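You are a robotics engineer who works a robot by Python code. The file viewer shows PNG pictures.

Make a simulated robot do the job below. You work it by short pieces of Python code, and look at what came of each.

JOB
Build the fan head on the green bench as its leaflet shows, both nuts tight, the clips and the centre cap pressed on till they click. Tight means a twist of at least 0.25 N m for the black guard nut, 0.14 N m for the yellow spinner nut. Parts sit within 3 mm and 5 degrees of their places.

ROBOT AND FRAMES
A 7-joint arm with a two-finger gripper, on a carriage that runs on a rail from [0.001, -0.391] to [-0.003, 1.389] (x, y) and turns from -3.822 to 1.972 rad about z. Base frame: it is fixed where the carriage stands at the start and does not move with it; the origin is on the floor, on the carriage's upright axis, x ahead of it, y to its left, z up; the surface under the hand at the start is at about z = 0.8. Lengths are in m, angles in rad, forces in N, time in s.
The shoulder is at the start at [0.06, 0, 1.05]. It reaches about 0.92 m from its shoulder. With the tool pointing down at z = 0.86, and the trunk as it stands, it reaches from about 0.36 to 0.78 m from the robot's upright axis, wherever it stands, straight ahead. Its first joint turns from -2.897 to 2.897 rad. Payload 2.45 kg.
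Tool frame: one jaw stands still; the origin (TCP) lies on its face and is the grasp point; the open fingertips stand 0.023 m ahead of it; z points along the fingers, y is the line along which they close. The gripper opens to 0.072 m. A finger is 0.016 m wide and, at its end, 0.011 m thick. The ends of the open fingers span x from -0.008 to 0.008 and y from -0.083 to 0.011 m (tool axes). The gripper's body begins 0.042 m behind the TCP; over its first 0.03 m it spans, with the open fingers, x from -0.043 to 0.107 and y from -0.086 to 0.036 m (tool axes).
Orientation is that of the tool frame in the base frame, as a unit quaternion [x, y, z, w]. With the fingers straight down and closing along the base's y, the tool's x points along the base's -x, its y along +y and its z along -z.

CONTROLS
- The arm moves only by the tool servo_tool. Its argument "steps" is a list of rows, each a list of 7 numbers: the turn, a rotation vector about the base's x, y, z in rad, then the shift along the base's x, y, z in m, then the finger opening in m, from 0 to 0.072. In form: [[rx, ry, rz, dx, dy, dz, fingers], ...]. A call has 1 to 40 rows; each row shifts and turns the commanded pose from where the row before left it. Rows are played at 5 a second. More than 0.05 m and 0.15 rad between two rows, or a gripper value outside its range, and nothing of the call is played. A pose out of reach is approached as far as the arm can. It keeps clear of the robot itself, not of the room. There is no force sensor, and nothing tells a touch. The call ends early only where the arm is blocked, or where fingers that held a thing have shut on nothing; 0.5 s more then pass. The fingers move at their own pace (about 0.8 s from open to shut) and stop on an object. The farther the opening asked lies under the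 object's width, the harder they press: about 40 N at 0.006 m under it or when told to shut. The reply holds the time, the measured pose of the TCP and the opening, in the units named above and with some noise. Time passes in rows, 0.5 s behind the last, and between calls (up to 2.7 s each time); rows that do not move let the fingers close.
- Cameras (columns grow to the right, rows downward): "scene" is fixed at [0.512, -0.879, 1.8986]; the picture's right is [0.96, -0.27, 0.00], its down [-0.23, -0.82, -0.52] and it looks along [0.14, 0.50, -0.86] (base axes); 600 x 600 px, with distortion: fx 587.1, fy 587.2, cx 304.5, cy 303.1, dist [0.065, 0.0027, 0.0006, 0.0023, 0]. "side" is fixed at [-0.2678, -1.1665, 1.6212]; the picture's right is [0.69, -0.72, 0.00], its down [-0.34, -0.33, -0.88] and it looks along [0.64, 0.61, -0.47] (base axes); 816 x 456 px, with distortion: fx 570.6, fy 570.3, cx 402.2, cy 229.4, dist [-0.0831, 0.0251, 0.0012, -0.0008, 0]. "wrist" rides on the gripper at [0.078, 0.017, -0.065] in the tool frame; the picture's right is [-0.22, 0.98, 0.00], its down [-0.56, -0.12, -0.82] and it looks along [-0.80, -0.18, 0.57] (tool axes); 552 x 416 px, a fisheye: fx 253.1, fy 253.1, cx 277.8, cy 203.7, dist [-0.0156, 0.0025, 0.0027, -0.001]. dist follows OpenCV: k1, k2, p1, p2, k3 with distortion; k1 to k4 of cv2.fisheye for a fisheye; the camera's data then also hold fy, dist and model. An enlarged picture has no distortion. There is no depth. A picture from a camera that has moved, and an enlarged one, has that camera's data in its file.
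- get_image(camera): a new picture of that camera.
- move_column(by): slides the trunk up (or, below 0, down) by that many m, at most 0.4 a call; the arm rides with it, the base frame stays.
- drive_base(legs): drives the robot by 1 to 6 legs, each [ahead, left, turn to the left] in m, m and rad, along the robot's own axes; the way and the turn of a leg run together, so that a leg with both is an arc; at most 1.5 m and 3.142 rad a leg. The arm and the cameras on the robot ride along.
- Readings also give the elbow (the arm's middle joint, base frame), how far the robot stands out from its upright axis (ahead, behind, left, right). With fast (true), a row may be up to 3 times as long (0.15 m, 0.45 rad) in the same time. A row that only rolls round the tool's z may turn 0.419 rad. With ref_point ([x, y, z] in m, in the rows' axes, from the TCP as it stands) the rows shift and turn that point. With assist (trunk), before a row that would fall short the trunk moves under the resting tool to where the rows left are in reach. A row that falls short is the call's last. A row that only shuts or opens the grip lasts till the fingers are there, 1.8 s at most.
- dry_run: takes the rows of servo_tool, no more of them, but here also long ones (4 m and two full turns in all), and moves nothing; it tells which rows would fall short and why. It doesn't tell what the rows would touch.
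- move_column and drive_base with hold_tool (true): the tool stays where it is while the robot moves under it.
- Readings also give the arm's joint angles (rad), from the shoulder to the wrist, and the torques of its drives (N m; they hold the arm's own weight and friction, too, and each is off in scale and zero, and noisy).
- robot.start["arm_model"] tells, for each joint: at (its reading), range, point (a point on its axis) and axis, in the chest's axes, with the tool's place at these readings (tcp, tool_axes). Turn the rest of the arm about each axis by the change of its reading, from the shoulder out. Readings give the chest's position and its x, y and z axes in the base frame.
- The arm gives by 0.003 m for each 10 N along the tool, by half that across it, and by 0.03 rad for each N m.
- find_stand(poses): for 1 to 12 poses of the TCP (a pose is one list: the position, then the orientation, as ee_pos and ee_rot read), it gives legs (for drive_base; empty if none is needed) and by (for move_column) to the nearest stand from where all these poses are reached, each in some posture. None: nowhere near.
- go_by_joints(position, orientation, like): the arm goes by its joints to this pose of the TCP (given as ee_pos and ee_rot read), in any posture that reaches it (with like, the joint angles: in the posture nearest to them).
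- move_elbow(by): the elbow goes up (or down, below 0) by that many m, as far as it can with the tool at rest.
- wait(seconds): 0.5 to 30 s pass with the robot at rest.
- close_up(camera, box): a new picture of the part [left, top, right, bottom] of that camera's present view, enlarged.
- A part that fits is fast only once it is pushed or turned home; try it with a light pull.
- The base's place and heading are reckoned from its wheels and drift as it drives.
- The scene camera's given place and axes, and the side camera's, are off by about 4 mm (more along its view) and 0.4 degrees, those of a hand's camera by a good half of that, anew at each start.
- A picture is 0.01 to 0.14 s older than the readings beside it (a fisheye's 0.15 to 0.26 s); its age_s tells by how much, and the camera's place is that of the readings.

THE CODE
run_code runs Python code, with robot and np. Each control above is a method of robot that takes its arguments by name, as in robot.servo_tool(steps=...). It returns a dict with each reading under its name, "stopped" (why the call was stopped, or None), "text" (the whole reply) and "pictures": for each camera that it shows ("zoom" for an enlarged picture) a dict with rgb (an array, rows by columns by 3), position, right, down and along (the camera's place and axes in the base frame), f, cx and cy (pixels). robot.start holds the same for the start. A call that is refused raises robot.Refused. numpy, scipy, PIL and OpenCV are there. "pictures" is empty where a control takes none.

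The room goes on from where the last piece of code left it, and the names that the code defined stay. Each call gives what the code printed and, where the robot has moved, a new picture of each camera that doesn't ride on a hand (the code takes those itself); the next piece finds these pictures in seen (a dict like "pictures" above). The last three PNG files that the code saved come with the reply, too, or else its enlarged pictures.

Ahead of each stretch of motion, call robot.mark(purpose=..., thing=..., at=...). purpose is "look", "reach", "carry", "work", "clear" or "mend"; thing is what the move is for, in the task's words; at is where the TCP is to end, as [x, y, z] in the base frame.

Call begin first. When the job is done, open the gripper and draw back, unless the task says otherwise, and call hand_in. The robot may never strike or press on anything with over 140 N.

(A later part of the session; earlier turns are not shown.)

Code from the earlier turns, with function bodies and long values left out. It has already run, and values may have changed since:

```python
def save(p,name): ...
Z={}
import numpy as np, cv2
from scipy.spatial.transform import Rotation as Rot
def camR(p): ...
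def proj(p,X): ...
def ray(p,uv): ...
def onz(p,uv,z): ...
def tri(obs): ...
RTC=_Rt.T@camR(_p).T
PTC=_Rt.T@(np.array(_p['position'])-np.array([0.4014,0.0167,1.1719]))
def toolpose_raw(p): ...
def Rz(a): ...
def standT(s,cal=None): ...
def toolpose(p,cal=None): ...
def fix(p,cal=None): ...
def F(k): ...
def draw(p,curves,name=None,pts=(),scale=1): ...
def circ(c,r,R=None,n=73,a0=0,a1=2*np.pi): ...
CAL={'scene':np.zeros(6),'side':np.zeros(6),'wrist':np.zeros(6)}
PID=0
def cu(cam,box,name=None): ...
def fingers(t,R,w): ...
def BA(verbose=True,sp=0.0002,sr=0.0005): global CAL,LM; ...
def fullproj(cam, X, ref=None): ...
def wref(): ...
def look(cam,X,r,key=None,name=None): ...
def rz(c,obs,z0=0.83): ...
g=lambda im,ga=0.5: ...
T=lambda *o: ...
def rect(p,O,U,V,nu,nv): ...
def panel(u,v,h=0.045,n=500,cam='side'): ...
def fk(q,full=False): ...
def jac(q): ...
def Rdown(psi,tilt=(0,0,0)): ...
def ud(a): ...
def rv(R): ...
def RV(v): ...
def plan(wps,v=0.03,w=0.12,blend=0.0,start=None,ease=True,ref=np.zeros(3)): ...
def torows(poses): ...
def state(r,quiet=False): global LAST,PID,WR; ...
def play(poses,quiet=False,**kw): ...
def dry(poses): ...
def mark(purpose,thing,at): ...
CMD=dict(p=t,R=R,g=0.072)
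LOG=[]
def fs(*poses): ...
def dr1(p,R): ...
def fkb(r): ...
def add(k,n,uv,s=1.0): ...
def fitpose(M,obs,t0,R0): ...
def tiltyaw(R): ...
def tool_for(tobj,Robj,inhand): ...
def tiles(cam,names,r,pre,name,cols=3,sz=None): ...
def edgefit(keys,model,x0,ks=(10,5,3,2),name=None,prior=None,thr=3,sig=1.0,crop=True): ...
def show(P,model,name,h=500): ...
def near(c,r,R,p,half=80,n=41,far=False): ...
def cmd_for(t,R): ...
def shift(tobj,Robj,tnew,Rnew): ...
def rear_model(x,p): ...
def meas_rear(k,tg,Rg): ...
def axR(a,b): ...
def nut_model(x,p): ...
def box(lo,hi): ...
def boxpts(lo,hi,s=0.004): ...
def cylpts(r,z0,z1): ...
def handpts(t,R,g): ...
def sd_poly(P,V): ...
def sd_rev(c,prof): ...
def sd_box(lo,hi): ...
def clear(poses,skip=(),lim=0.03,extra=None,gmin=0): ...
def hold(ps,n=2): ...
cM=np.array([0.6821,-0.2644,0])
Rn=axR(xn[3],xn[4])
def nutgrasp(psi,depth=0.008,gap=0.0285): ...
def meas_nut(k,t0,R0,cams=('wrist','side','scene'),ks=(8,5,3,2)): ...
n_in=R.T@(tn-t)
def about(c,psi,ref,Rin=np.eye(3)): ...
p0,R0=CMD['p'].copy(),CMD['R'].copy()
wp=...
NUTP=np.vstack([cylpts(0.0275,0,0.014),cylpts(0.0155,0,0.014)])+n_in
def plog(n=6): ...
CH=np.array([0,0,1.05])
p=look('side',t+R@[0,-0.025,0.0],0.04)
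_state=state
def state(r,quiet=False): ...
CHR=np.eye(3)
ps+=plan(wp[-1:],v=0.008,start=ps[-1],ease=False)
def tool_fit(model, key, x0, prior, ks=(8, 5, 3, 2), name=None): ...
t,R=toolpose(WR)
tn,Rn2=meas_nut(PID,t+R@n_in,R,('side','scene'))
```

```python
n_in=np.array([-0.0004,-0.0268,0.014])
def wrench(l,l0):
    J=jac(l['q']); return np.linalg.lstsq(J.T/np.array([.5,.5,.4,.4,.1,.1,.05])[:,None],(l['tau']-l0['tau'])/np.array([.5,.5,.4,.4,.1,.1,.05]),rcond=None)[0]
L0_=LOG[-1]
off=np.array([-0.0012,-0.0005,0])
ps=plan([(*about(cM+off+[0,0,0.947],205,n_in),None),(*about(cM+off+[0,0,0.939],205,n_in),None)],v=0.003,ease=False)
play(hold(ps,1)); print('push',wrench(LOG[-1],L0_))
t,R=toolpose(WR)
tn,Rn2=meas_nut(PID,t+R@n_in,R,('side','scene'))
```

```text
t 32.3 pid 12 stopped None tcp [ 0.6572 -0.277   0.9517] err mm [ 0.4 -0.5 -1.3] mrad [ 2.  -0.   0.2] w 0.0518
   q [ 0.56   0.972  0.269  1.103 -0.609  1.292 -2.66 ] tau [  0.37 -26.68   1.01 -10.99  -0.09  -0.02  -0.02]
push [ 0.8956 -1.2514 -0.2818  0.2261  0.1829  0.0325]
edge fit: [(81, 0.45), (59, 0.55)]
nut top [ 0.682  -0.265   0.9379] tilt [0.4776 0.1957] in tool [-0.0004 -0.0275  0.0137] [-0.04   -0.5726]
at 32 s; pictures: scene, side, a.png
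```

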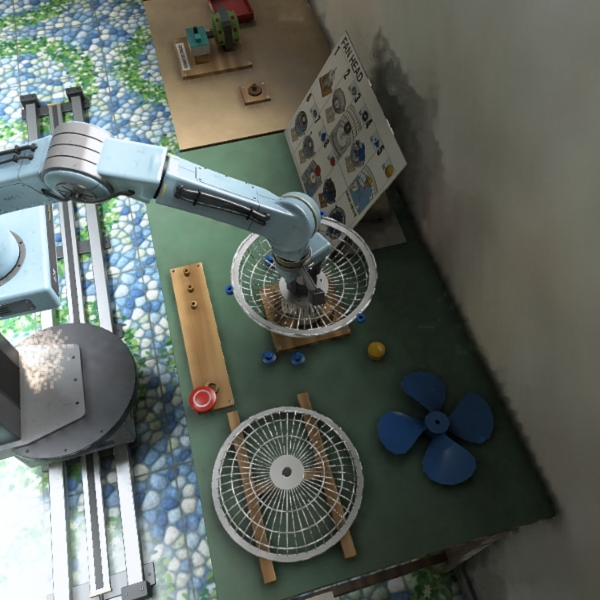

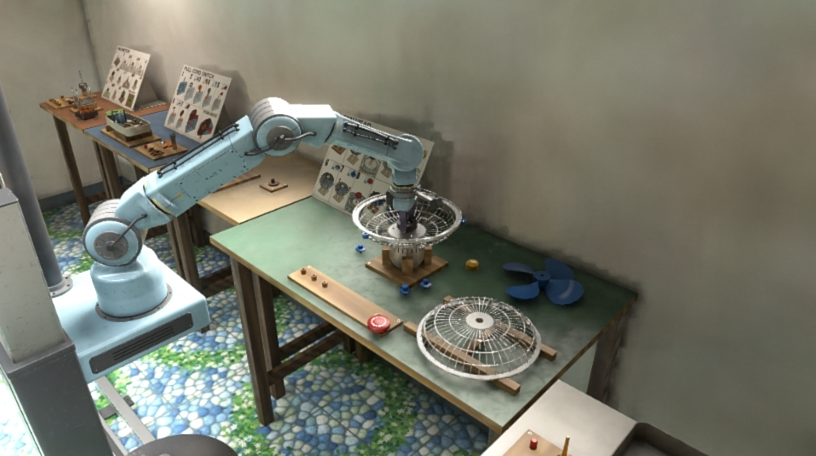

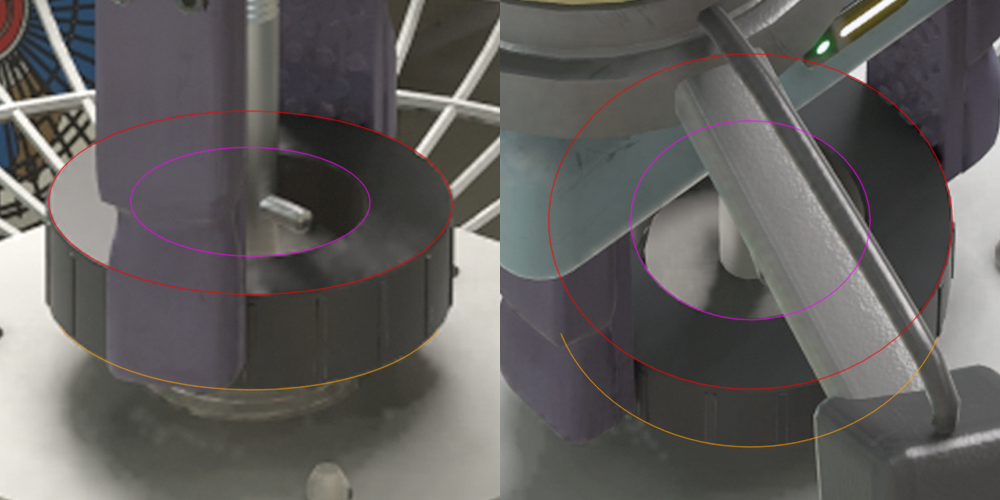

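```python
L0_=LOG[-1]; off=np.array([-0.001,-0.0001,0])
for z in (0.9345,0.932,0.9295,0.9275):
    play(plan([(*about(cM+off+[0,0,z],205,n_in),None)],v=0.003,ease=False)); w=wrench(LOG[-1],L0_); print(z,'push',w)
    if w[2]<-4: break
t,R=toolpose(WR)
tn,Rn2=meas_nut(PID,t+R@n_in,R,('side','scene'))
```

```text
t 33.1 pid 13 stopped None tcp [ 0.6571 -0.276   0.9484] err mm [ 0.1  0.2 -0.1] mrad [ 1.4 -1.  -0.9] w 0.0518
   q [ 0.559  0.976  0.269  1.107 -0.607  1.283 -2.653] tau [ -0.27 -26.28   1.01 -11.05  -0.01  -0.01   0.03]
0.9345 push [ 1.968  -0.011  -0.495   0.0384  0.3101 -0.0512]
t 33.5 pid 14 stopped None tcp [ 0.6571 -0.2761  0.9469] err mm [0.1 0.1 0.9] mrad [ 0.5 -2.8 -0.8] w 0.0518
   q [ 0.56   0.977  0.271  1.108 -0.606  1.278 -2.651] tau [ -0.58 -24.54   0.82 -10.31  -0.06  -0.06   0.02]
0.932 push [ 2.4937  0.1553 -3.2141 -0.0549  0.388  -0.0416]
t 33.9 pid 15 stopped None tcp [ 0.6572 -0.2762  0.9469] err mm [ 0.2 -0.   3.4] mrad [ 0.7 -4.4 -0.5] w 0.0518
   q [ 0.56   0.977  0.271  1.108 -0.606  1.276 -2.651] tau [ -0.26 -21.46   0.68  -7.75   0.     0.     0.03]
0.9295 push [-4.3884  3.0587 -8.6848 -0.4964 -0.8529 -0.0535]
edge fit: [(75, 0.41), (47, 0.71)]
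nut top [ 0.6821 -0.2645  0.9329] tilt [0.1022 0.39  ] in tool [-0.0001 -0.0275  0.0141] [-0.2764 -0.504 ]
at 34 s; pictures: scene, side, a.png
```

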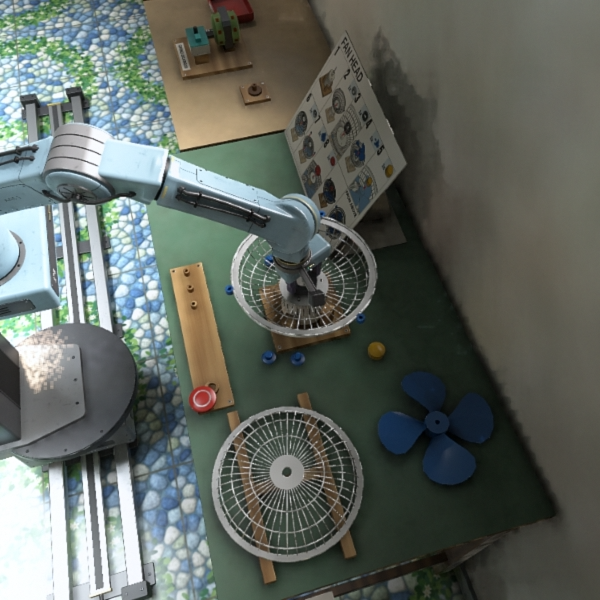

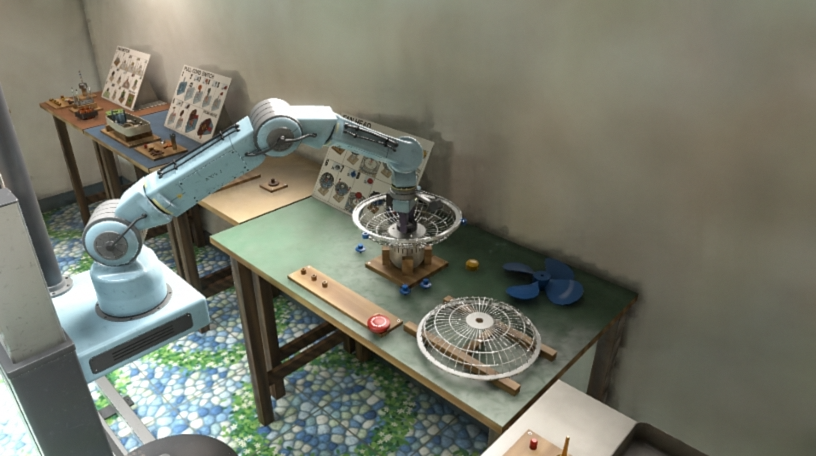

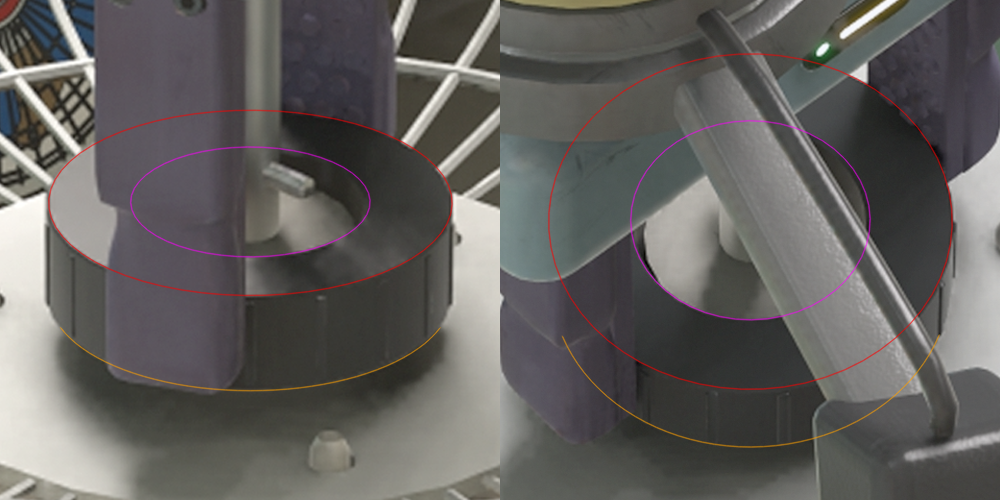

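```python
n_in=np.array([-0.0003,-0.0271,0.014])
def turn(psi0,psi1,z0,z1,ref,off=np.zeros(3),g=None,step=8,Rin=np.eye(3),c=None):
    n=int(np.ceil(abs(psi1-psi0)/step)); g=CMD['g'] if g is None else g; c=cM if c is None else c
    return [(*about(c+off+[0,0,z0+(z1-z0)*s],psi0+(psi1-psi0)*s,ref,Rin),g) for s in np.arange(1,n+1)/n]
def twist(l,l0,ref):
    w=wrench(l,l0); r=l['R']@ref; return w[:3],(w[3:]-np.cross(r,w[:3]))[2]
off=np.array([-0.0005,0,0])
mark('work','black guard nut',about(cM+[0,0,0.929],-105,n_in)[0])
play(turn(205,109,0.931,0.9302,n_in,off)); print(twist(LOG[-1],L0_,n_in))
t,R=toolpose(WR)
tn,Rn2=meas_nut(PID,t+R@n_in,R,('side','scene'))
```

```text
t 36.7 pid 16 stopped None tcp [ 0.6717 -0.2405  0.9465] err mm [-0.8 -1.6  2.3] mrad [-3.9  2.7 -4.6] w 0.0518
   q [ 0.326  0.965 -0.098  1.11  -0.264  1.258 -1.101] tau [ -2.16 -22.87  -0.37 -10.36   0.19  -0.18  -0.02]
(array([ 5.7094, -0.6109, -5.3925]), np.float64(-0.16388474169407824))
edge fit: [(111, 0.29), (19, 0.75)]
nut top [ 0.6809 -0.2654  0.9331] tilt [-0.0012  0.1448] in tool [-0.0007 -0.0265  0.0135] [ 0.1351 -0.091 ]
at 37 s; pictures: scene, side, a.png
```

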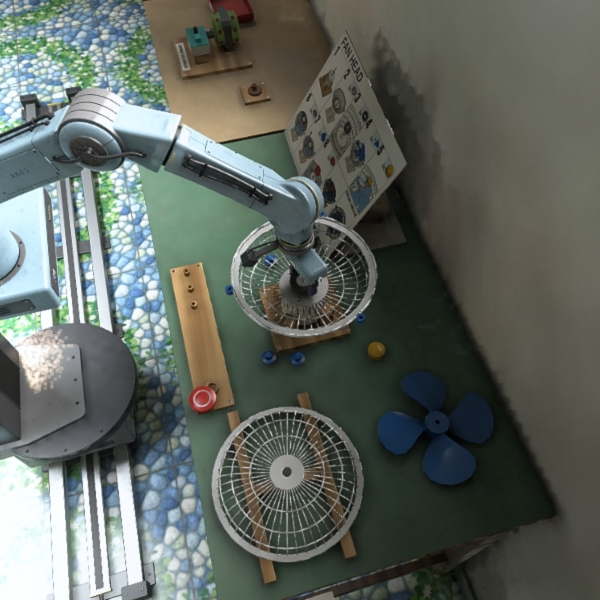

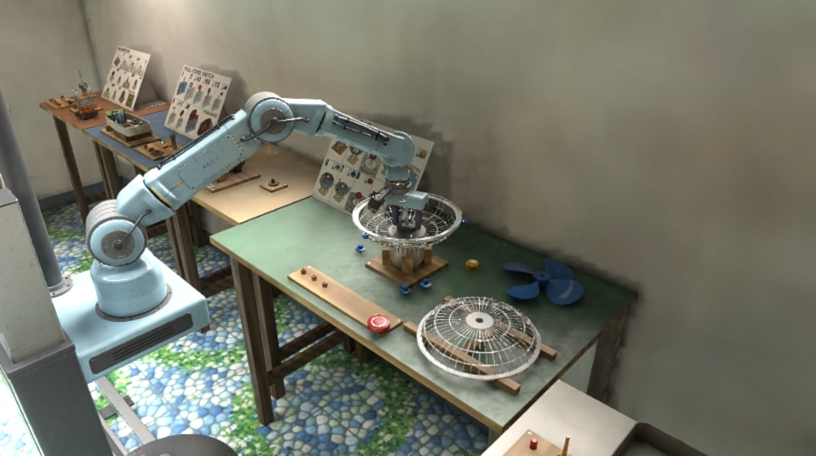

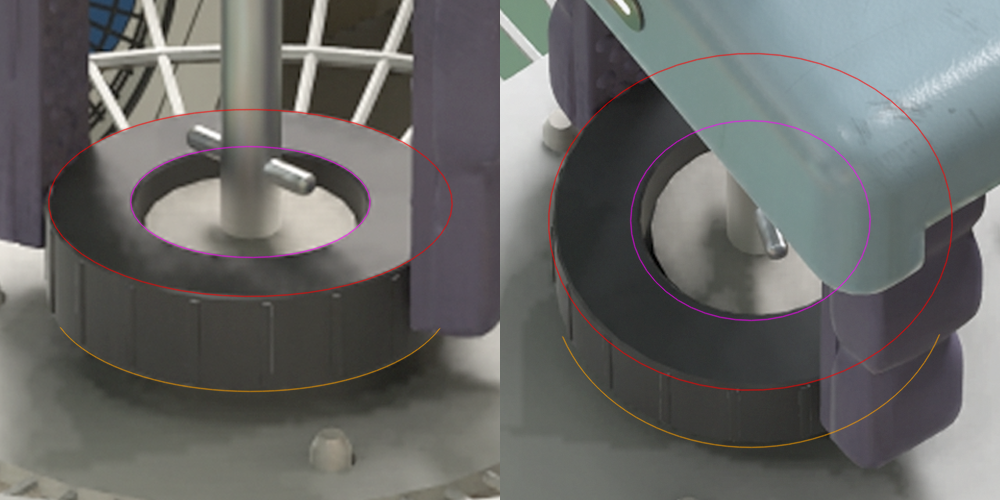

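```python
for a,b,z0,z1 in ((109,37,0.9302,0.9298),(37,-35,0.9298,0.9294),(-35,-107,0.9294,0.929)):
    play(turn(a,b,z0,z1,n_in,off)); tw=twist(LOG[-1],L0_,n_in); print(tw)
    if abs(LOG[-1]['tau'][6])>0.35: break
print(LAST['joints allow a turn about the tool\'s z of'])
t,R=toolpose(WR)
tn,Rn2=meas_nut(PID,t+R@n_in,R,('side','scene'))
```

```text
t 38.8 pid 17 stopped None tcp [ 0.7005 -0.2486  0.9458] err mm [-2.5 -0.8  2. ] mrad [-1.   3.7  1.8] w 0.0518
   q [ 0.213  1.093 -0.414  0.892 -0.031  1.449 -0.044] tau [ -0.92 -25.07  -2.41 -10.35   0.07  -0.19   0.04]
(array([-2.5411,  0.2807, -2.0047]), np.float64(-0.034606420262603445))
t 41.0 pid 18 stopped None tcp [ 0.7032 -0.2786  0.945 ] err mm [-0.7  1.1  1.6] mrad [5.8 3.5 2. ] w 0.0518
   q [ 0.201  1.19  -0.67   0.764  0.161  1.599  1.045] tau [ -0.26 -26.61  -3.97 -10.9    0.24  -0.94   0.11]
(array([-8.5743,  2.2496, -1.1621]), np.float64(-0.24773544478947992))
t 43.3 pid 19 stopped None tcp [ 0.6734 -0.2899  0.9452] err mm [-0.6  0.5  2.2] mrad [ 2.2 -4.3  0.7] w 0.0518
   q [ 0.089  1.199 -0.97   0.97   0.438  1.602  2.094] tau [ -0.4  -24.47  -5.1   -5.89  -0.1   -0.12   0.09]
(array([-33.5376,  14.0251,  -3.2659]), np.float64(-1.1661358490336762))
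[1.571, -5.76]
edge fit: [(89, 0.39), (50, 0.78)]
nut top [ 0.6821 -0.2644  0.9309] tilt [0.5098 0.1388] in tool [ 0.0009 -0.0269  0.0143] [ 0.5519 -0.478 ]
at 43 s; pictures: scene, side, a.png
```

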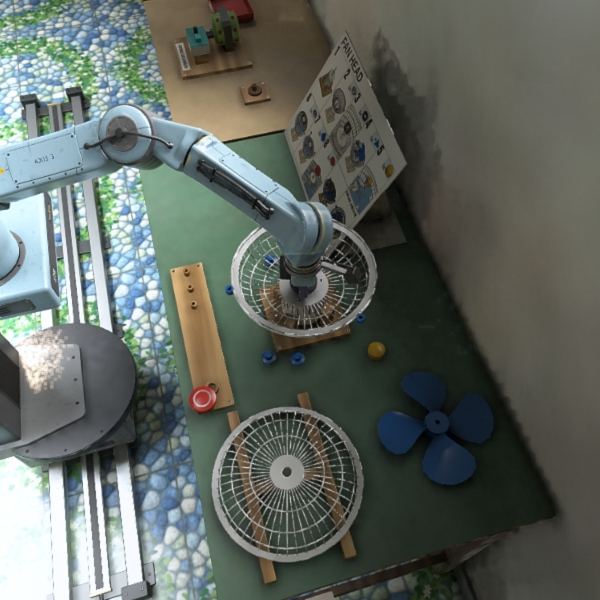

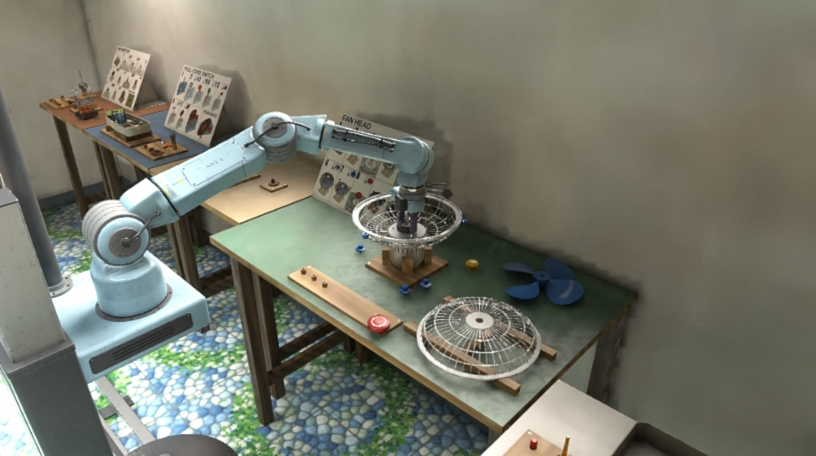

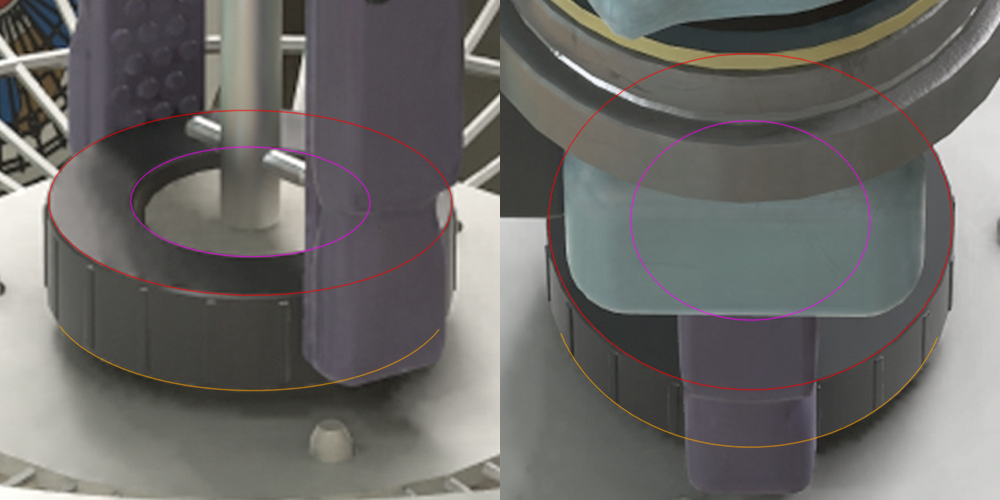

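```python
def rewind(psi0,psi1,z0,z1,ref,gopen,gclose,off=np.zeros(3),step=18,Rin=np.eye(3),extra=None):
    half=-ref[1]; wide=ref+[0,-((gopen+0.001)/2-half if extra is None else extra),0]
    ps=[(*about(cM+off+[0,0,z0],psi0,ref,Rin),2*half+0.004),(*about(cM+off+[0,0,z0],psi0,(ref+wide)/2,Rin),gopen)]
    n=int(np.ceil(abs(psi1-psi0)/step))+2; sp=np.minimum(1,np.minimum(np.arange(1,n+1),np.arange(n,0,-1))/3.); S=np.cumsum(sp)/sp.sum()
    ps+=[(*about(cM+off+[0,0,z0+(z1-z0)*s],psi0+(psi1-psi0)*s,wide,Rin),gopen) for s in S]
    ps+=[(*about(cM+off+[0,0,z1],psi1,0.6*ref+0.4*wide,Rin),min(gopen,2*half+0.012)),(*about(cM+off+[0,0,z1],psi1,ref+[0,-0.001,0],Rin),2*half+0.005),(*about(cM+off+[0,0,z1],psi1,ref,Rin),gclose)]
    return ps
off=np.zeros(3)
ps=turn(-107,-147,0.929,0.9288,n_in,off); dry(ps); play(ps)
ps=rewind(-147,213,0.9308,0.9325,n_in,0.070,0.045); clear(ps,gmin=0.053); dry(ps)
```

```text
every row is in reach
t 44.6 pid 20 stopped None tcp [ 0.6592 -0.2791  0.945 ] err mm [-0.3  0.3  2.2] mrad [ 3.6 -5.7  3.3] w 0.0518
   q [ 0.002  1.225 -1.131  1.091  0.567  1.639  2.677] tau [  0.89 -23.71  -6.51  -5.7    0.12  -0.2    0.12]
clear: motor/fix 5.3@0, motor/mov 5.3@0, motor/body 7.3@0, rear/mov 7.9@1, rear/fix 8.3@0, motor/box 22.1@0 | rows 27
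every row is in reach
at 45 s; pictures: scene, side
```

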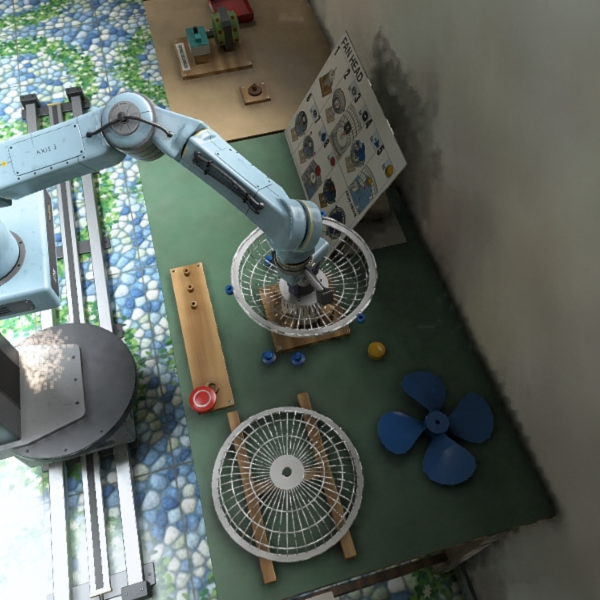

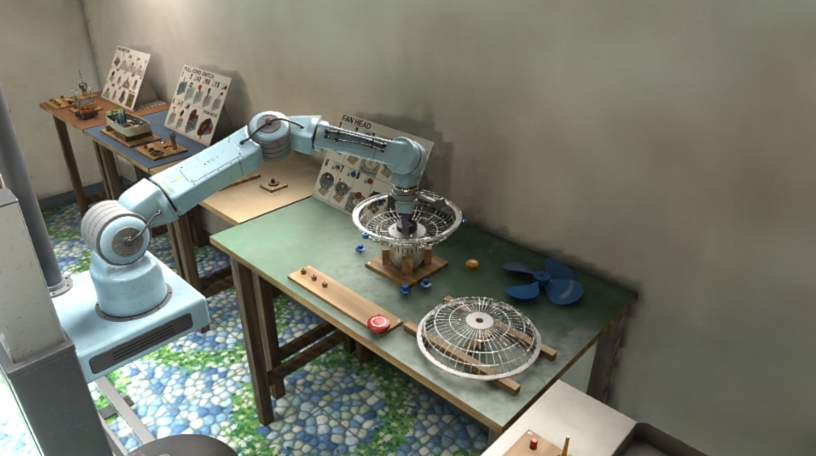

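```python
play(ps[:-3],fast=True); Lfree=LOG[-1]
play(ps[-3:])
t,R=toolpose(WR)
tn,Rn2=meas_nut(PID,cM+[0,0,0.9306],R,('side','scene'))
```

```text
t 49.7 pid 21 stopped None tcp [ 0.6536 -0.2831  0.9477] err mm [1.2 0.9 1.2] mrad [-1.2 -3.8  5.3] w 0.0703
   q [ 0.581  0.976  0.291  1.114 -0.628  1.276 -2.793] tau [ -0.49 -26.8    1.21 -10.49   0.05  -0.05   0.04]
t 51.0 pid 22 stopped None tcp [ 0.6589 -0.2789  0.9477] err mm [-0.6  0.6  1.2] mrad [-3.1 -2.3  1.7] w 0.0518
   q [ 0.569  0.984  0.29   1.094 -0.632  1.29  -2.787] tau [ -1.5  -26.74   2.07 -10.     0.31   0.12   0.04]
edge fit: [(99, 0.37), (52, 0.59)]
nut top [ 0.6824 -0.2643  0.9306] tilt [-0.009   0.0635] in tool [ 0.0005 -0.0276  0.0171] [ 0.1506 -0.0932]
at 51 s; pictures: scene, side, a.png
```

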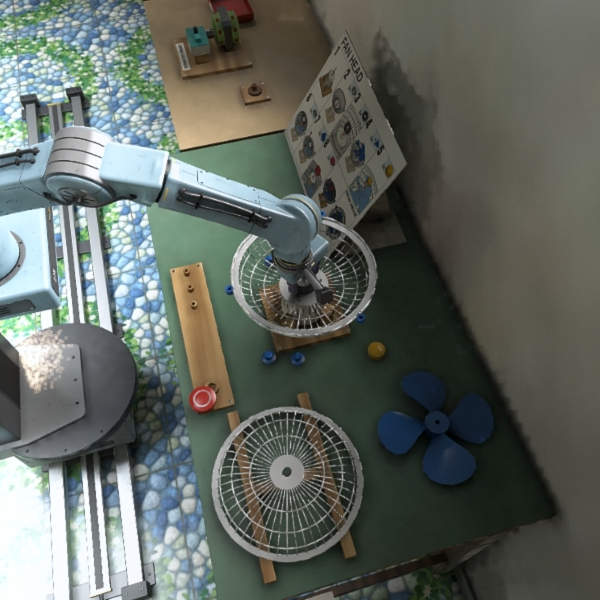

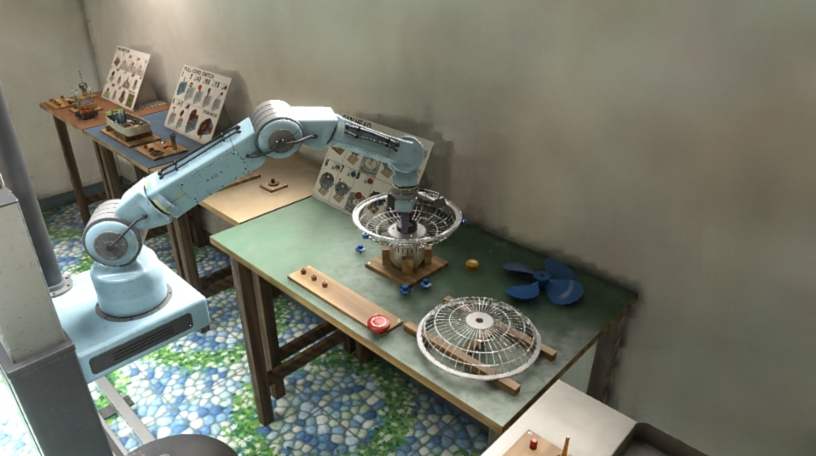

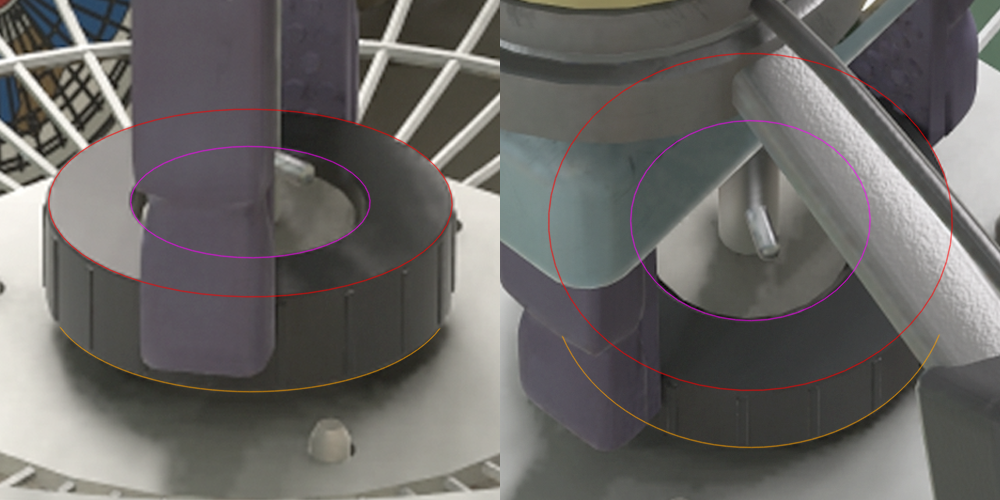

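```python
def stroke(psi0,psi1,z0,pitch,ref,g,chunk=72,lim=0.4,off=np.zeros(3),Rin=np.eye(3),step=8):
    a=psi0;sg=np.sign(psi1-psi0)
    while abs(a-psi1)>1e-6:
        b=a+sg*min(chunk,abs(psi1-a)); f=lambda x:z0-pitch*abs(x-psi0)/360
        play(turn(a,b,f(a),f(b),ref,off,g,Rin=Rin,step=step)); a=b
        if abs(LOG[-1]['tau'][6]-0.03)>lim: break
    print('psi',a,'z',f(a)); return a,f(a)
psi,zc=stroke(213,-147,0.9325,0.0024,n_in,0.0495)
t,R=toolpose(WR)
tn,Rn2=meas_nut(PID,cM+[0,0,0.9283],R,('side','scene'))
```

```text
t 53.2 pid 23 stopped None tcp [ 0.66   -0.2476  0.9476] err mm [-0.8 -0.   1.6] mrad [-7.1  1.3 -1.4] w 0.0518
   q [ 0.387  0.937 -0.005  1.161 -0.339  1.225 -1.618] tau [ -2.49 -25.25   0.19 -10.43   0.26  -0.13   0.  ]
t 55.3 pid 24 stopped None tcp [ 0.6906 -0.2405  0.9469] err mm [-0.9 -1.5  1.3] mrad [-2.1  6.7 -3.6] w 0.0518
   q [ 0.237  1.033 -0.298  0.988 -0.112  1.368 -0.525] tau [ -2.23 -27.09  -1.69 -12.     0.24  -0.09   0.01]
t 57.4 pid 25 stopped None tcp [ 0.7068 -0.2669  0.9463] err mm [-2.4 -1.4  1.2] mrad [-0.7  7.6  2.4] w 0.0518
   q [ 0.208  1.168 -0.569  0.771  0.072  1.567  0.552] tau [ -3.51 -27.84  -1.97 -12.07   1.04  -0.35   0.1 ]
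t 59.5 pid 26 stopped None tcp [ 0.6869 -0.2897  0.9451] err mm [-2.5  0.8  0.5] mrad [7.  2.8 7.1] w 0.0515
   q [ 0.15   1.199 -0.852  0.855  0.325  1.616  1.616] tau [ -1.01 -26.83  -4.05 -11.94   1.02  -0.75   0.29]
t 61.7 pid 27 stopped None tcp [ 0.6587 -0.2778  0.9446] err mm [-0.8  1.6  0.5] mrad [ 5.4 -0.3  2.3] w 0.0515
   q [-0.003  1.237 -1.154  1.089  0.576  1.663  2.663] tau [  0.12 -23.23  -6.53  -6.01   0.2   -0.34   0.16]
psi -147 z 0.9301
edge fit: [(98, 0.28), (70, 0.8)]
nut top [ 0.6822 -0.2644  0.9289] tilt [0.1015 0.1203] in tool [ 0.0017 -0.0269  0.0158] [-0.3322 -0.3469]
at 62 s; pictures: scene, side, a.png
```

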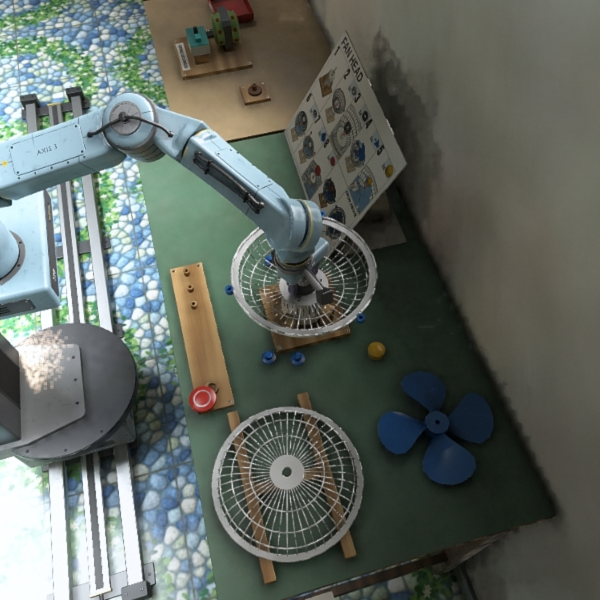

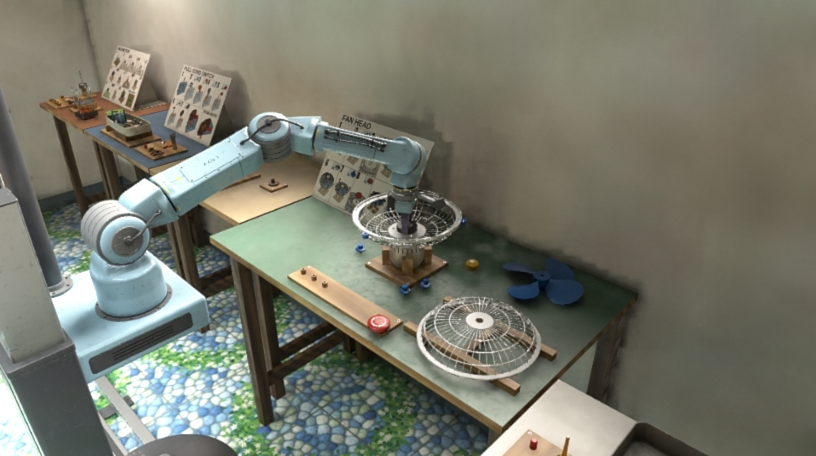

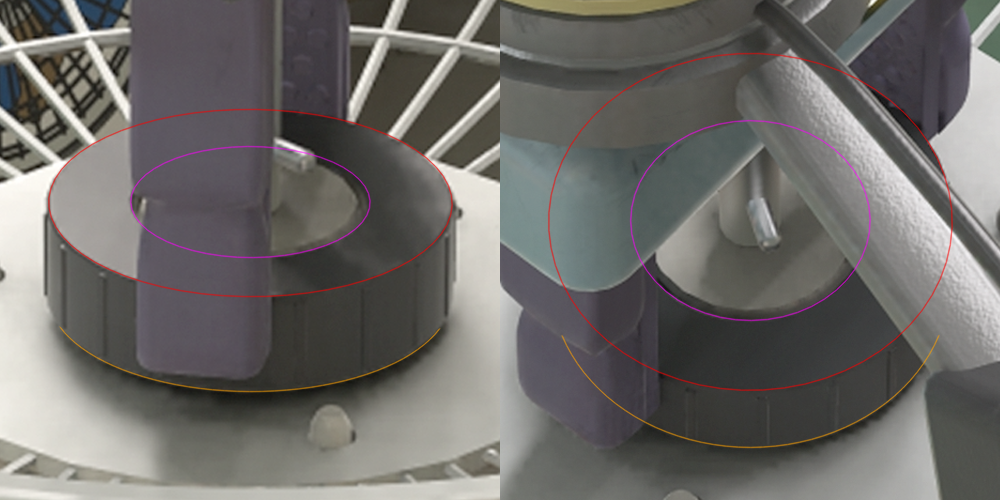

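```python
ps=rewind(-147,217,0.9303,0.9285,n_in,0.070,0.047)
play(ps,fast=True)
psi,zc=stroke(217,-7,0.9285,0.002,n_in,0.047,chunk=56,lim=0.35)
t,R=toolpose(WR)
tn,Rn2=meas_nut(PID,cM+[0,0,0.9278],R,('side','scene'))
```

```text
t 68.0 pid 28 stopped None tcp [ 0.6606 -0.2807  0.9407] err mm [-0.   0.3 -1.8] mrad [2.8 1.2 1.2] w 0.0515
   q [ 0.571  1.002  0.29   1.079 -0.634  1.292 -2.864] tau [  1.81 -26.73   0.2  -10.51  -0.4   -0.07   0.01]
t 70.1 pid 29 stopped None tcp [ 0.6559 -0.2564  0.9407] err mm [-0.5 -0.5 -1.5] mrad [ 0.5  2.  -2.9] w 0.0515
   q [ 0.436  0.944  0.061  1.168 -0.391  1.213 -1.943] tau [ -1.76 -27.14   0.16 -10.41   0.1    0.51  -0.01]
t 71.9 pid 30 stopped None tcp [ 0.6733 -0.2398  0.9409] err mm [-1.5 -1.5 -1. ] mrad [ 2.   3.6 -4.4] w 0.0515
   q [ 0.295  0.979 -0.166  1.105 -0.195  1.264 -1.07 ] tau [ -3.15 -28.3   -0.68 -12.16   0.3   -0.15  -0.01]
t 73.7 pid 31 stopped None tcp [ 0.6978 -0.2443  0.9413] err mm [-1.8 -0.6 -0.3] mrad [ 1.2  4.  -6. ] w 0.0515
   q [ 0.211  1.082 -0.393  0.925 -0.037  1.417 -0.23 ] tau [ -3.49 -30.8   -1.74 -15.36   0.72  -0.8   -0.13]
t 75.4 pid 32 stopped None tcp [ 0.7064 -0.2641  0.9397] err mm [-2.7  3.3 -1.5] mrad [ 9.2  3.2 -9.1] w 0.051
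   q [ 0.195  1.173 -0.597  0.789  0.115  1.56   0.618] tau [  2.17 -30.67  -5.29 -13.    -0.3   -1.24  -0.08]
psi -7 z 0.9272555555555555
edge fit: [(76, 0.72), (75, 0.88)]
nut top [ 0.6822 -0.2644  0.9275] tilt [ 0.5145 -0.845 ] in tool [-0.0036 -0.0239  0.0123] [-0.2003  0.2991]
at 75 s; pictures: scene, side, a.png
```

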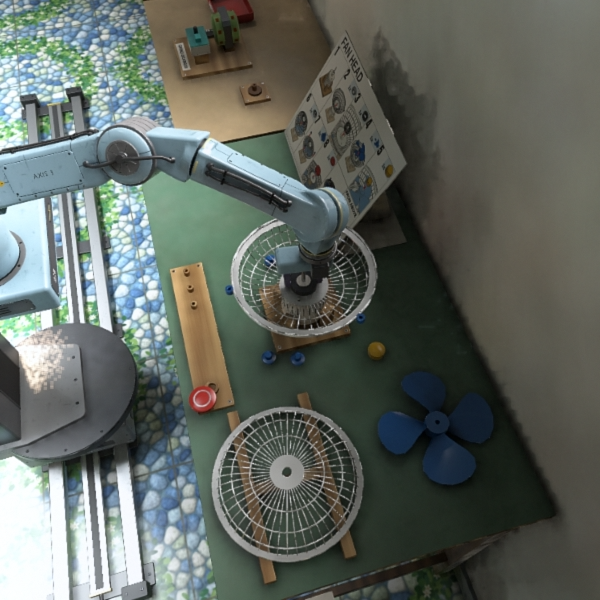

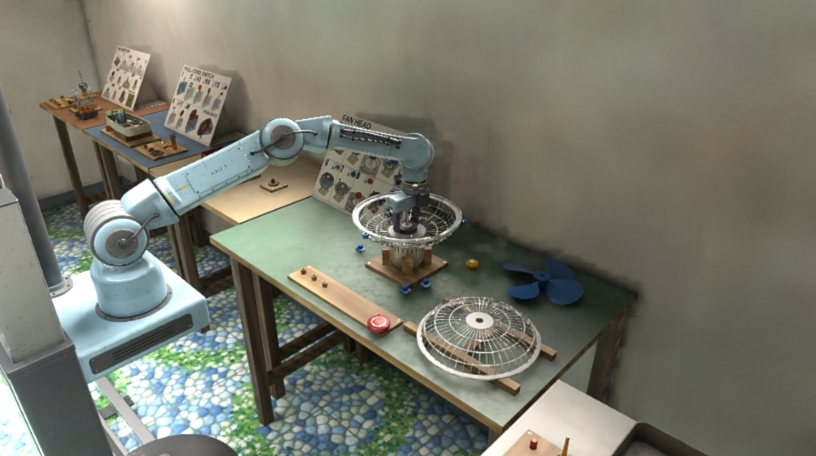

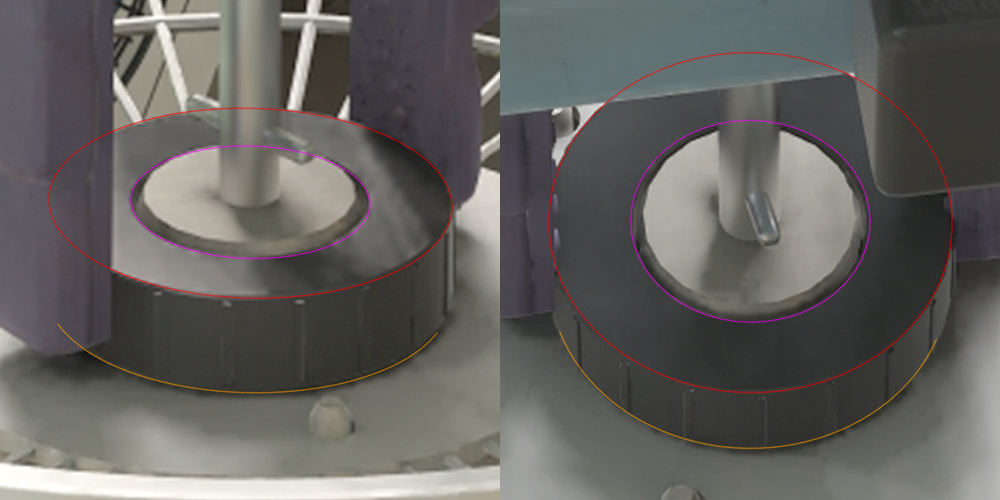

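```python
plog(5); print(LAST['text'])
t,R=toolpose(WR)
look('wrist',cM+[0,0,0.925],0.05,'w32_nut','a.png')
p=look('side',cM+[0,0,0.93],0.04);draw(fix(p),fingers(t,R,0.0535),'b.png');
p=look('scene',cM+[0,0,0.93],0.04);draw(fix(p),fingers(t,R,0.0535),'c.png');
```

```text
28 68.0 cam-cmd [ 0.7  0.8 -1.5] ee-cmd [-0.2  0.4 -2.2] fk-cmd [-0.5 -0.5 -1.8] [-1.9 -0.6  1.6]
29 70.1 cam-cmd [ 0.6 -0.7 -1.7] ee-cmd [-1.4 -0.7 -2.3] fk-cmd [-0.5 -0.  -0.4] [ 0.3 -1.1  1.9]
30 71.9 cam-cmd [-1.6 -1.2 -0.6] ee-cmd [-1.  -1.8 -1.3] fk-cmd [-1.9 -1.6 -1. ] [-0.8  1.  -2. ]
31 73.7 cam-cmd [-2.4 -0.8 -0.5] ee-cmd [-2.  -0.1 -0.1] fk-cmd [-1.1 -0.8 -0.2] [-2.7  1.5  2. ]
32 75.4 cam-cmd [-3.2  3.4 -1.9] ee-cmd [-2.7  3.2 -2.2] fk-cmd [-2.1  3.1 -0.6] [1.6 1.5 1.1]
time: 75.4
ee_pos: [0.7063, -0.2642, 0.9391]
ee_rot: [0.751, 0.66, 0.002, -0.006]
grip_width: 0.051
joint angles: [0.195, 1.173, -0.597, 0.789, 0.115, 1.56, 0.618]
joint torques: [2.17, -30.67, -5.29, -13.0, -0.3, -1.24, -0.08]
elbow: [0.4364, -0.0963, 1.1774]
joints allow a turn about the tool's z of: [2.793, -4.014]
trunk travel left (down, up): [-0.533, 0.057]
robot x, y, heading: [0.0008, -0.003, -0.006]
stands out: [0.77, 0.228, 1.599, 0.601]
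chest position: [-0.0001, 0.0006, 1.0495]
chest axes: [[1.0, 0.0002, 0.0003], [-0.0002, 1.0, -0.0004], [-0.0003, 0.0004, 1.0]]
at 75 s; pictures: a.png, b.png, c.png
```

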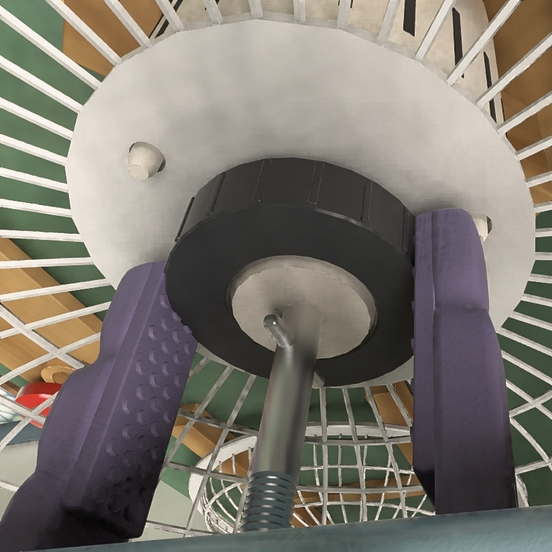

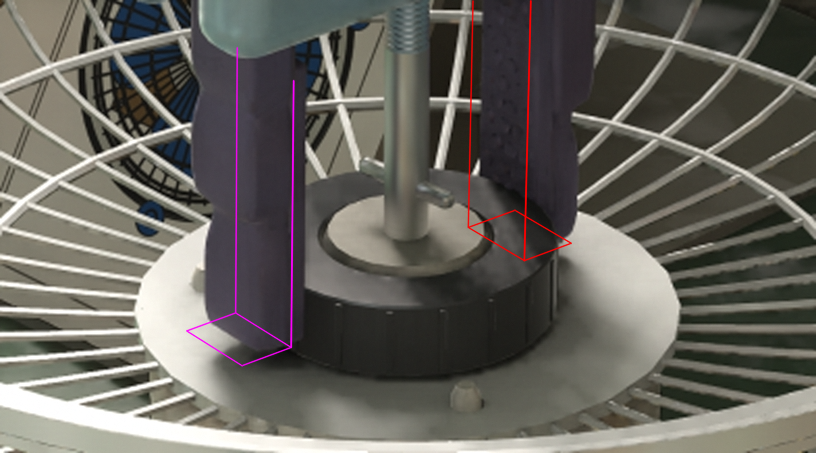

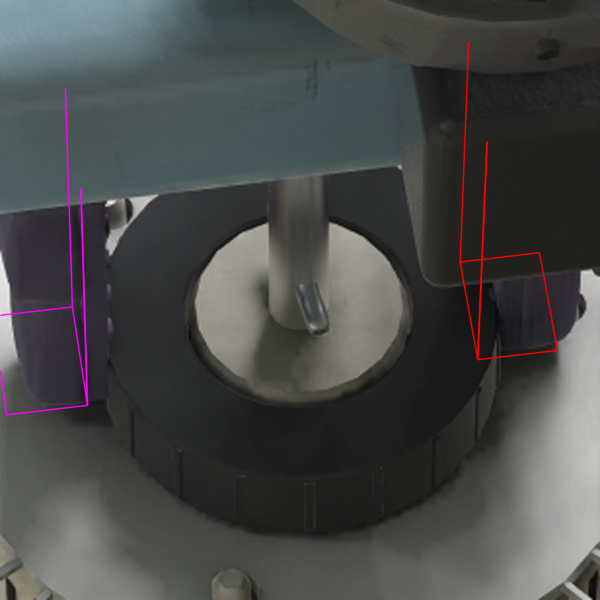

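```python
def nut_tool(x,p):
    R=axR(x[3],x[4]); t=x[:3]
    return [circ(t,0.0267,R,61),circ(t,0.0158,R,49),near(t+R@[0,0,0.0141],0.0267,R,p,60)]
def nut_rel(name='a.png'):
    t,R=toolpose(WR); k='w%d_nut'%PID; look('wrist',cM+[0,0,0.925],0.05,k)
    x=tool_fit(nut_tool,k,np.r_[nrel,0,0],[.01,.001,.01,.01,.01],ks=(12,8,5,3,2),name=name); print(x); return x[:3]
nrel=np.array([-0.003,-0.0265,0.0135]); nrel=nut_rel()
```

```text
edge fit: [(109, 0.3)]
[-0.0035 -0.0262  0.0129 -0.0068 -0.0042]
at 75 s; pictures: a.png
```

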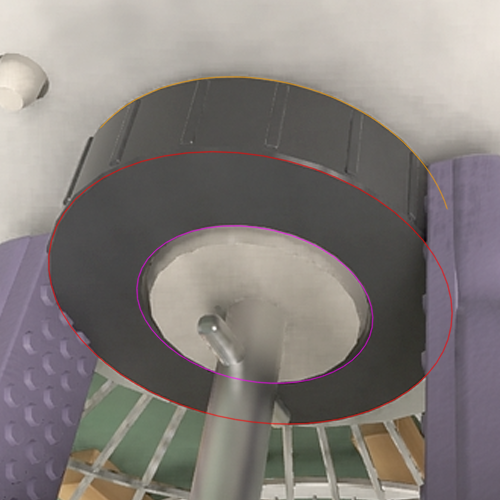

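```python
n2=np.array([-0.002,-0.0265,0.014]); off=np.array([-0.001,0,0])
psi,zc=stroke(-7,-143,0.927,0.001,n2,0.047,chunk=24,lim=0.45,off=off)
nrel=nut_rel('b.png')
t,R=toolpose(WR)
tn,Rn2=meas_nut(PID,cM+[0,0,0.9272],R,('side','scene'))
```

```text
t 76.5 pid 33 stopped None tcp [ 0.7051 -0.2749  0.9399] err mm [ 0.2  1.4 -1.1] mrad [ 9.1 -0.7 -7.9] w 0.051
   q [ 0.19   1.194 -0.679  0.777  0.185  1.587  0.984] tau [  2.59 -30.04  -5.82 -10.86  -0.54  -0.82  -0.01]
t 77.4 pid 34 stopped None tcp [ 0.6984 -0.284   0.9401] err mm [ 0.5  1.  -0.8] mrad [ 7.1 -7.   1.8] w 0.051
   q [ 0.162  1.211 -0.81   0.81   0.302  1.606  1.319] tau [  1.28 -28.79  -5.99  -8.82  -0.43  -0.34   0.02]
t 78.3 pid 35 stopped None tcp [ 0.6887 -0.2887  0.9401] err mm [ 0.6  1.3 -0.7] mrad [ 4.  -4.9 -2.3] w 0.051
   q [ 0.131  1.215 -0.899  0.871  0.379  1.607  1.681] tau [  0.04 -27.86  -5.85  -6.2   -0.54   0.22  -0.05]
t 79.2 pid 36 stopped None tcp [ 0.6789 -0.2905  0.9395] err mm [ 1.8  0.1 -1.2] mrad [ 2.7 -6.1 -3.7] w 0.051
   q [ 0.093  1.22  -0.99   0.944  0.459  1.613  2.032] tau [  0.78 -27.18  -5.96  -6.32  -0.23   0.12  -0.05]
t 80.1 pid 37 stopped None tcp [ 0.67   -0.289   0.9408] err mm [ 3.2 -2.2  0.1] mrad [ -6.7 -13.9 -14.6] w 0.051
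   q [ 0.042  1.232 -1.089  1.021  0.545  1.62   2.393] tau [ -0.54 -25.6   -5.82  -2.98  -1.03   1.13  -0.25]
t 80.9 pid 38 stopped None tcp [ 0.6633 -0.2851  0.9406] err mm [ 2.2 -3.1 -0. ] mrad [ -8.6 -10.1 -14.8] w 0.051
   q [ 0.009  1.246 -1.154  1.07   0.59   1.642  2.625] tau [ -2.11 -24.74  -5.51  -2.44  -0.92   1.36  -0.28]
psi -143 z 0.9266222222222222
edge fit: [(97, 0.43)]
[-0.0066 -0.0258  0.0131 -0.003  -0.0033]
edge fit: [(77, 0.79), (39, 0.73)]
nut top [ 0.6824 -0.2644  0.9266] tilt [-0.0028 -1.1243] in tool [-0.0056 -0.0276  0.014 ] [1.6403 0.4766]
at 81 s; pictures: scene, side, b.png, a.png
```

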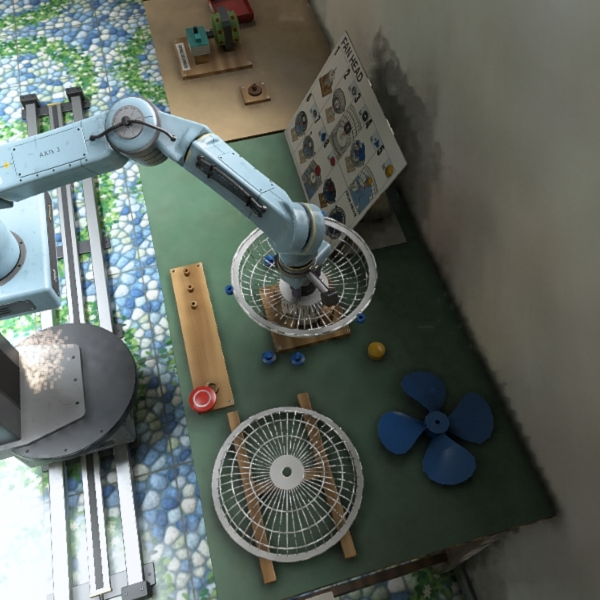

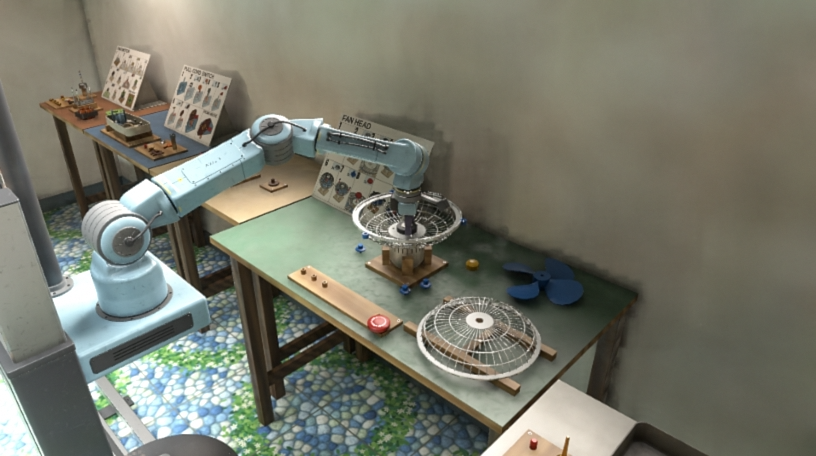

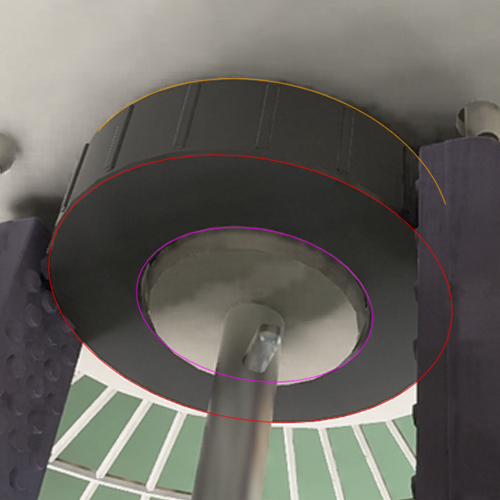

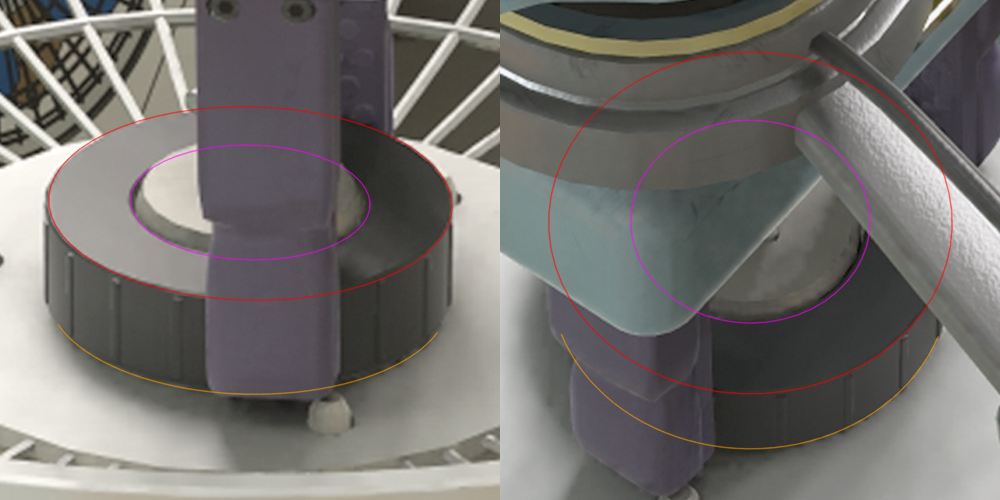

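```python
for i in (20,27): print(twist(LOG[-1],[l for l in LOG if l['pid']==i][0],nrel))
off=np.zeros(3); n_in=np.array([0,-0.0268,0.014])
ps=rewind(-143,160,0.9285,0.930,n_in,0.070,0.047)
ps[0]=(*about(cM+[0,0,0.9275],-143,np.array([-0.004,-0.0268,0.014])),0.058)
mark('work','black guard nut',about(cM+[0,0,0.929],110,n_in)[0])
play(ps[:-3],fast=True); Lfree=LOG[-1]
nrel=np.array([0,-0.0355,0.016]); 
play(ps[-3:]); nrel=np.array([0,-0.0265,0.016]); nrel=nut_rel('b.png'); print(twist(LOG[-1],Lfree,nrel))
```

```text
(array([-22.3177,  14.9449,   2.8618]), np.float64(-0.3052533374837069))
(array([-23.1633,  14.1118,   3.6359]), np.float64(-0.2632351532805669))
t 85.4 pid 39 stopped None tcp [ 0.6485 -0.2513  0.9431] err mm [-0.2  1.  -0.9] mrad [-2.4 -0.2  6.2] w 0.0702
   q [ 0.429  0.918  0.052  1.22  -0.375  1.178 -1.918] tau [ -0.21 -25.98  -0.58 -10.73  -0.06  -0.09   0.04]
t 86.9 pid 40 stopped None tcp [ 0.6567 -0.2554  0.9441] err mm [-0.2 -0.1  0.1] mrad [-2.4  0.9 -6.9] w 0.0519
   q [ 0.428  0.942  0.049  1.164 -0.384  1.216 -1.925] tau [ -0.57 -26.34  -0.13 -12.02  -0.07  -0.32   0.  ]
edge fit: [(124, 0.25)]
[ 0.0011 -0.0261  0.0169 -0.0013  0.0063]
(array([ 5.7182, -1.6908,  0.8466]), np.float64(0.021814485140169163))
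at 87 s; pictures: scene, side, b.png
```

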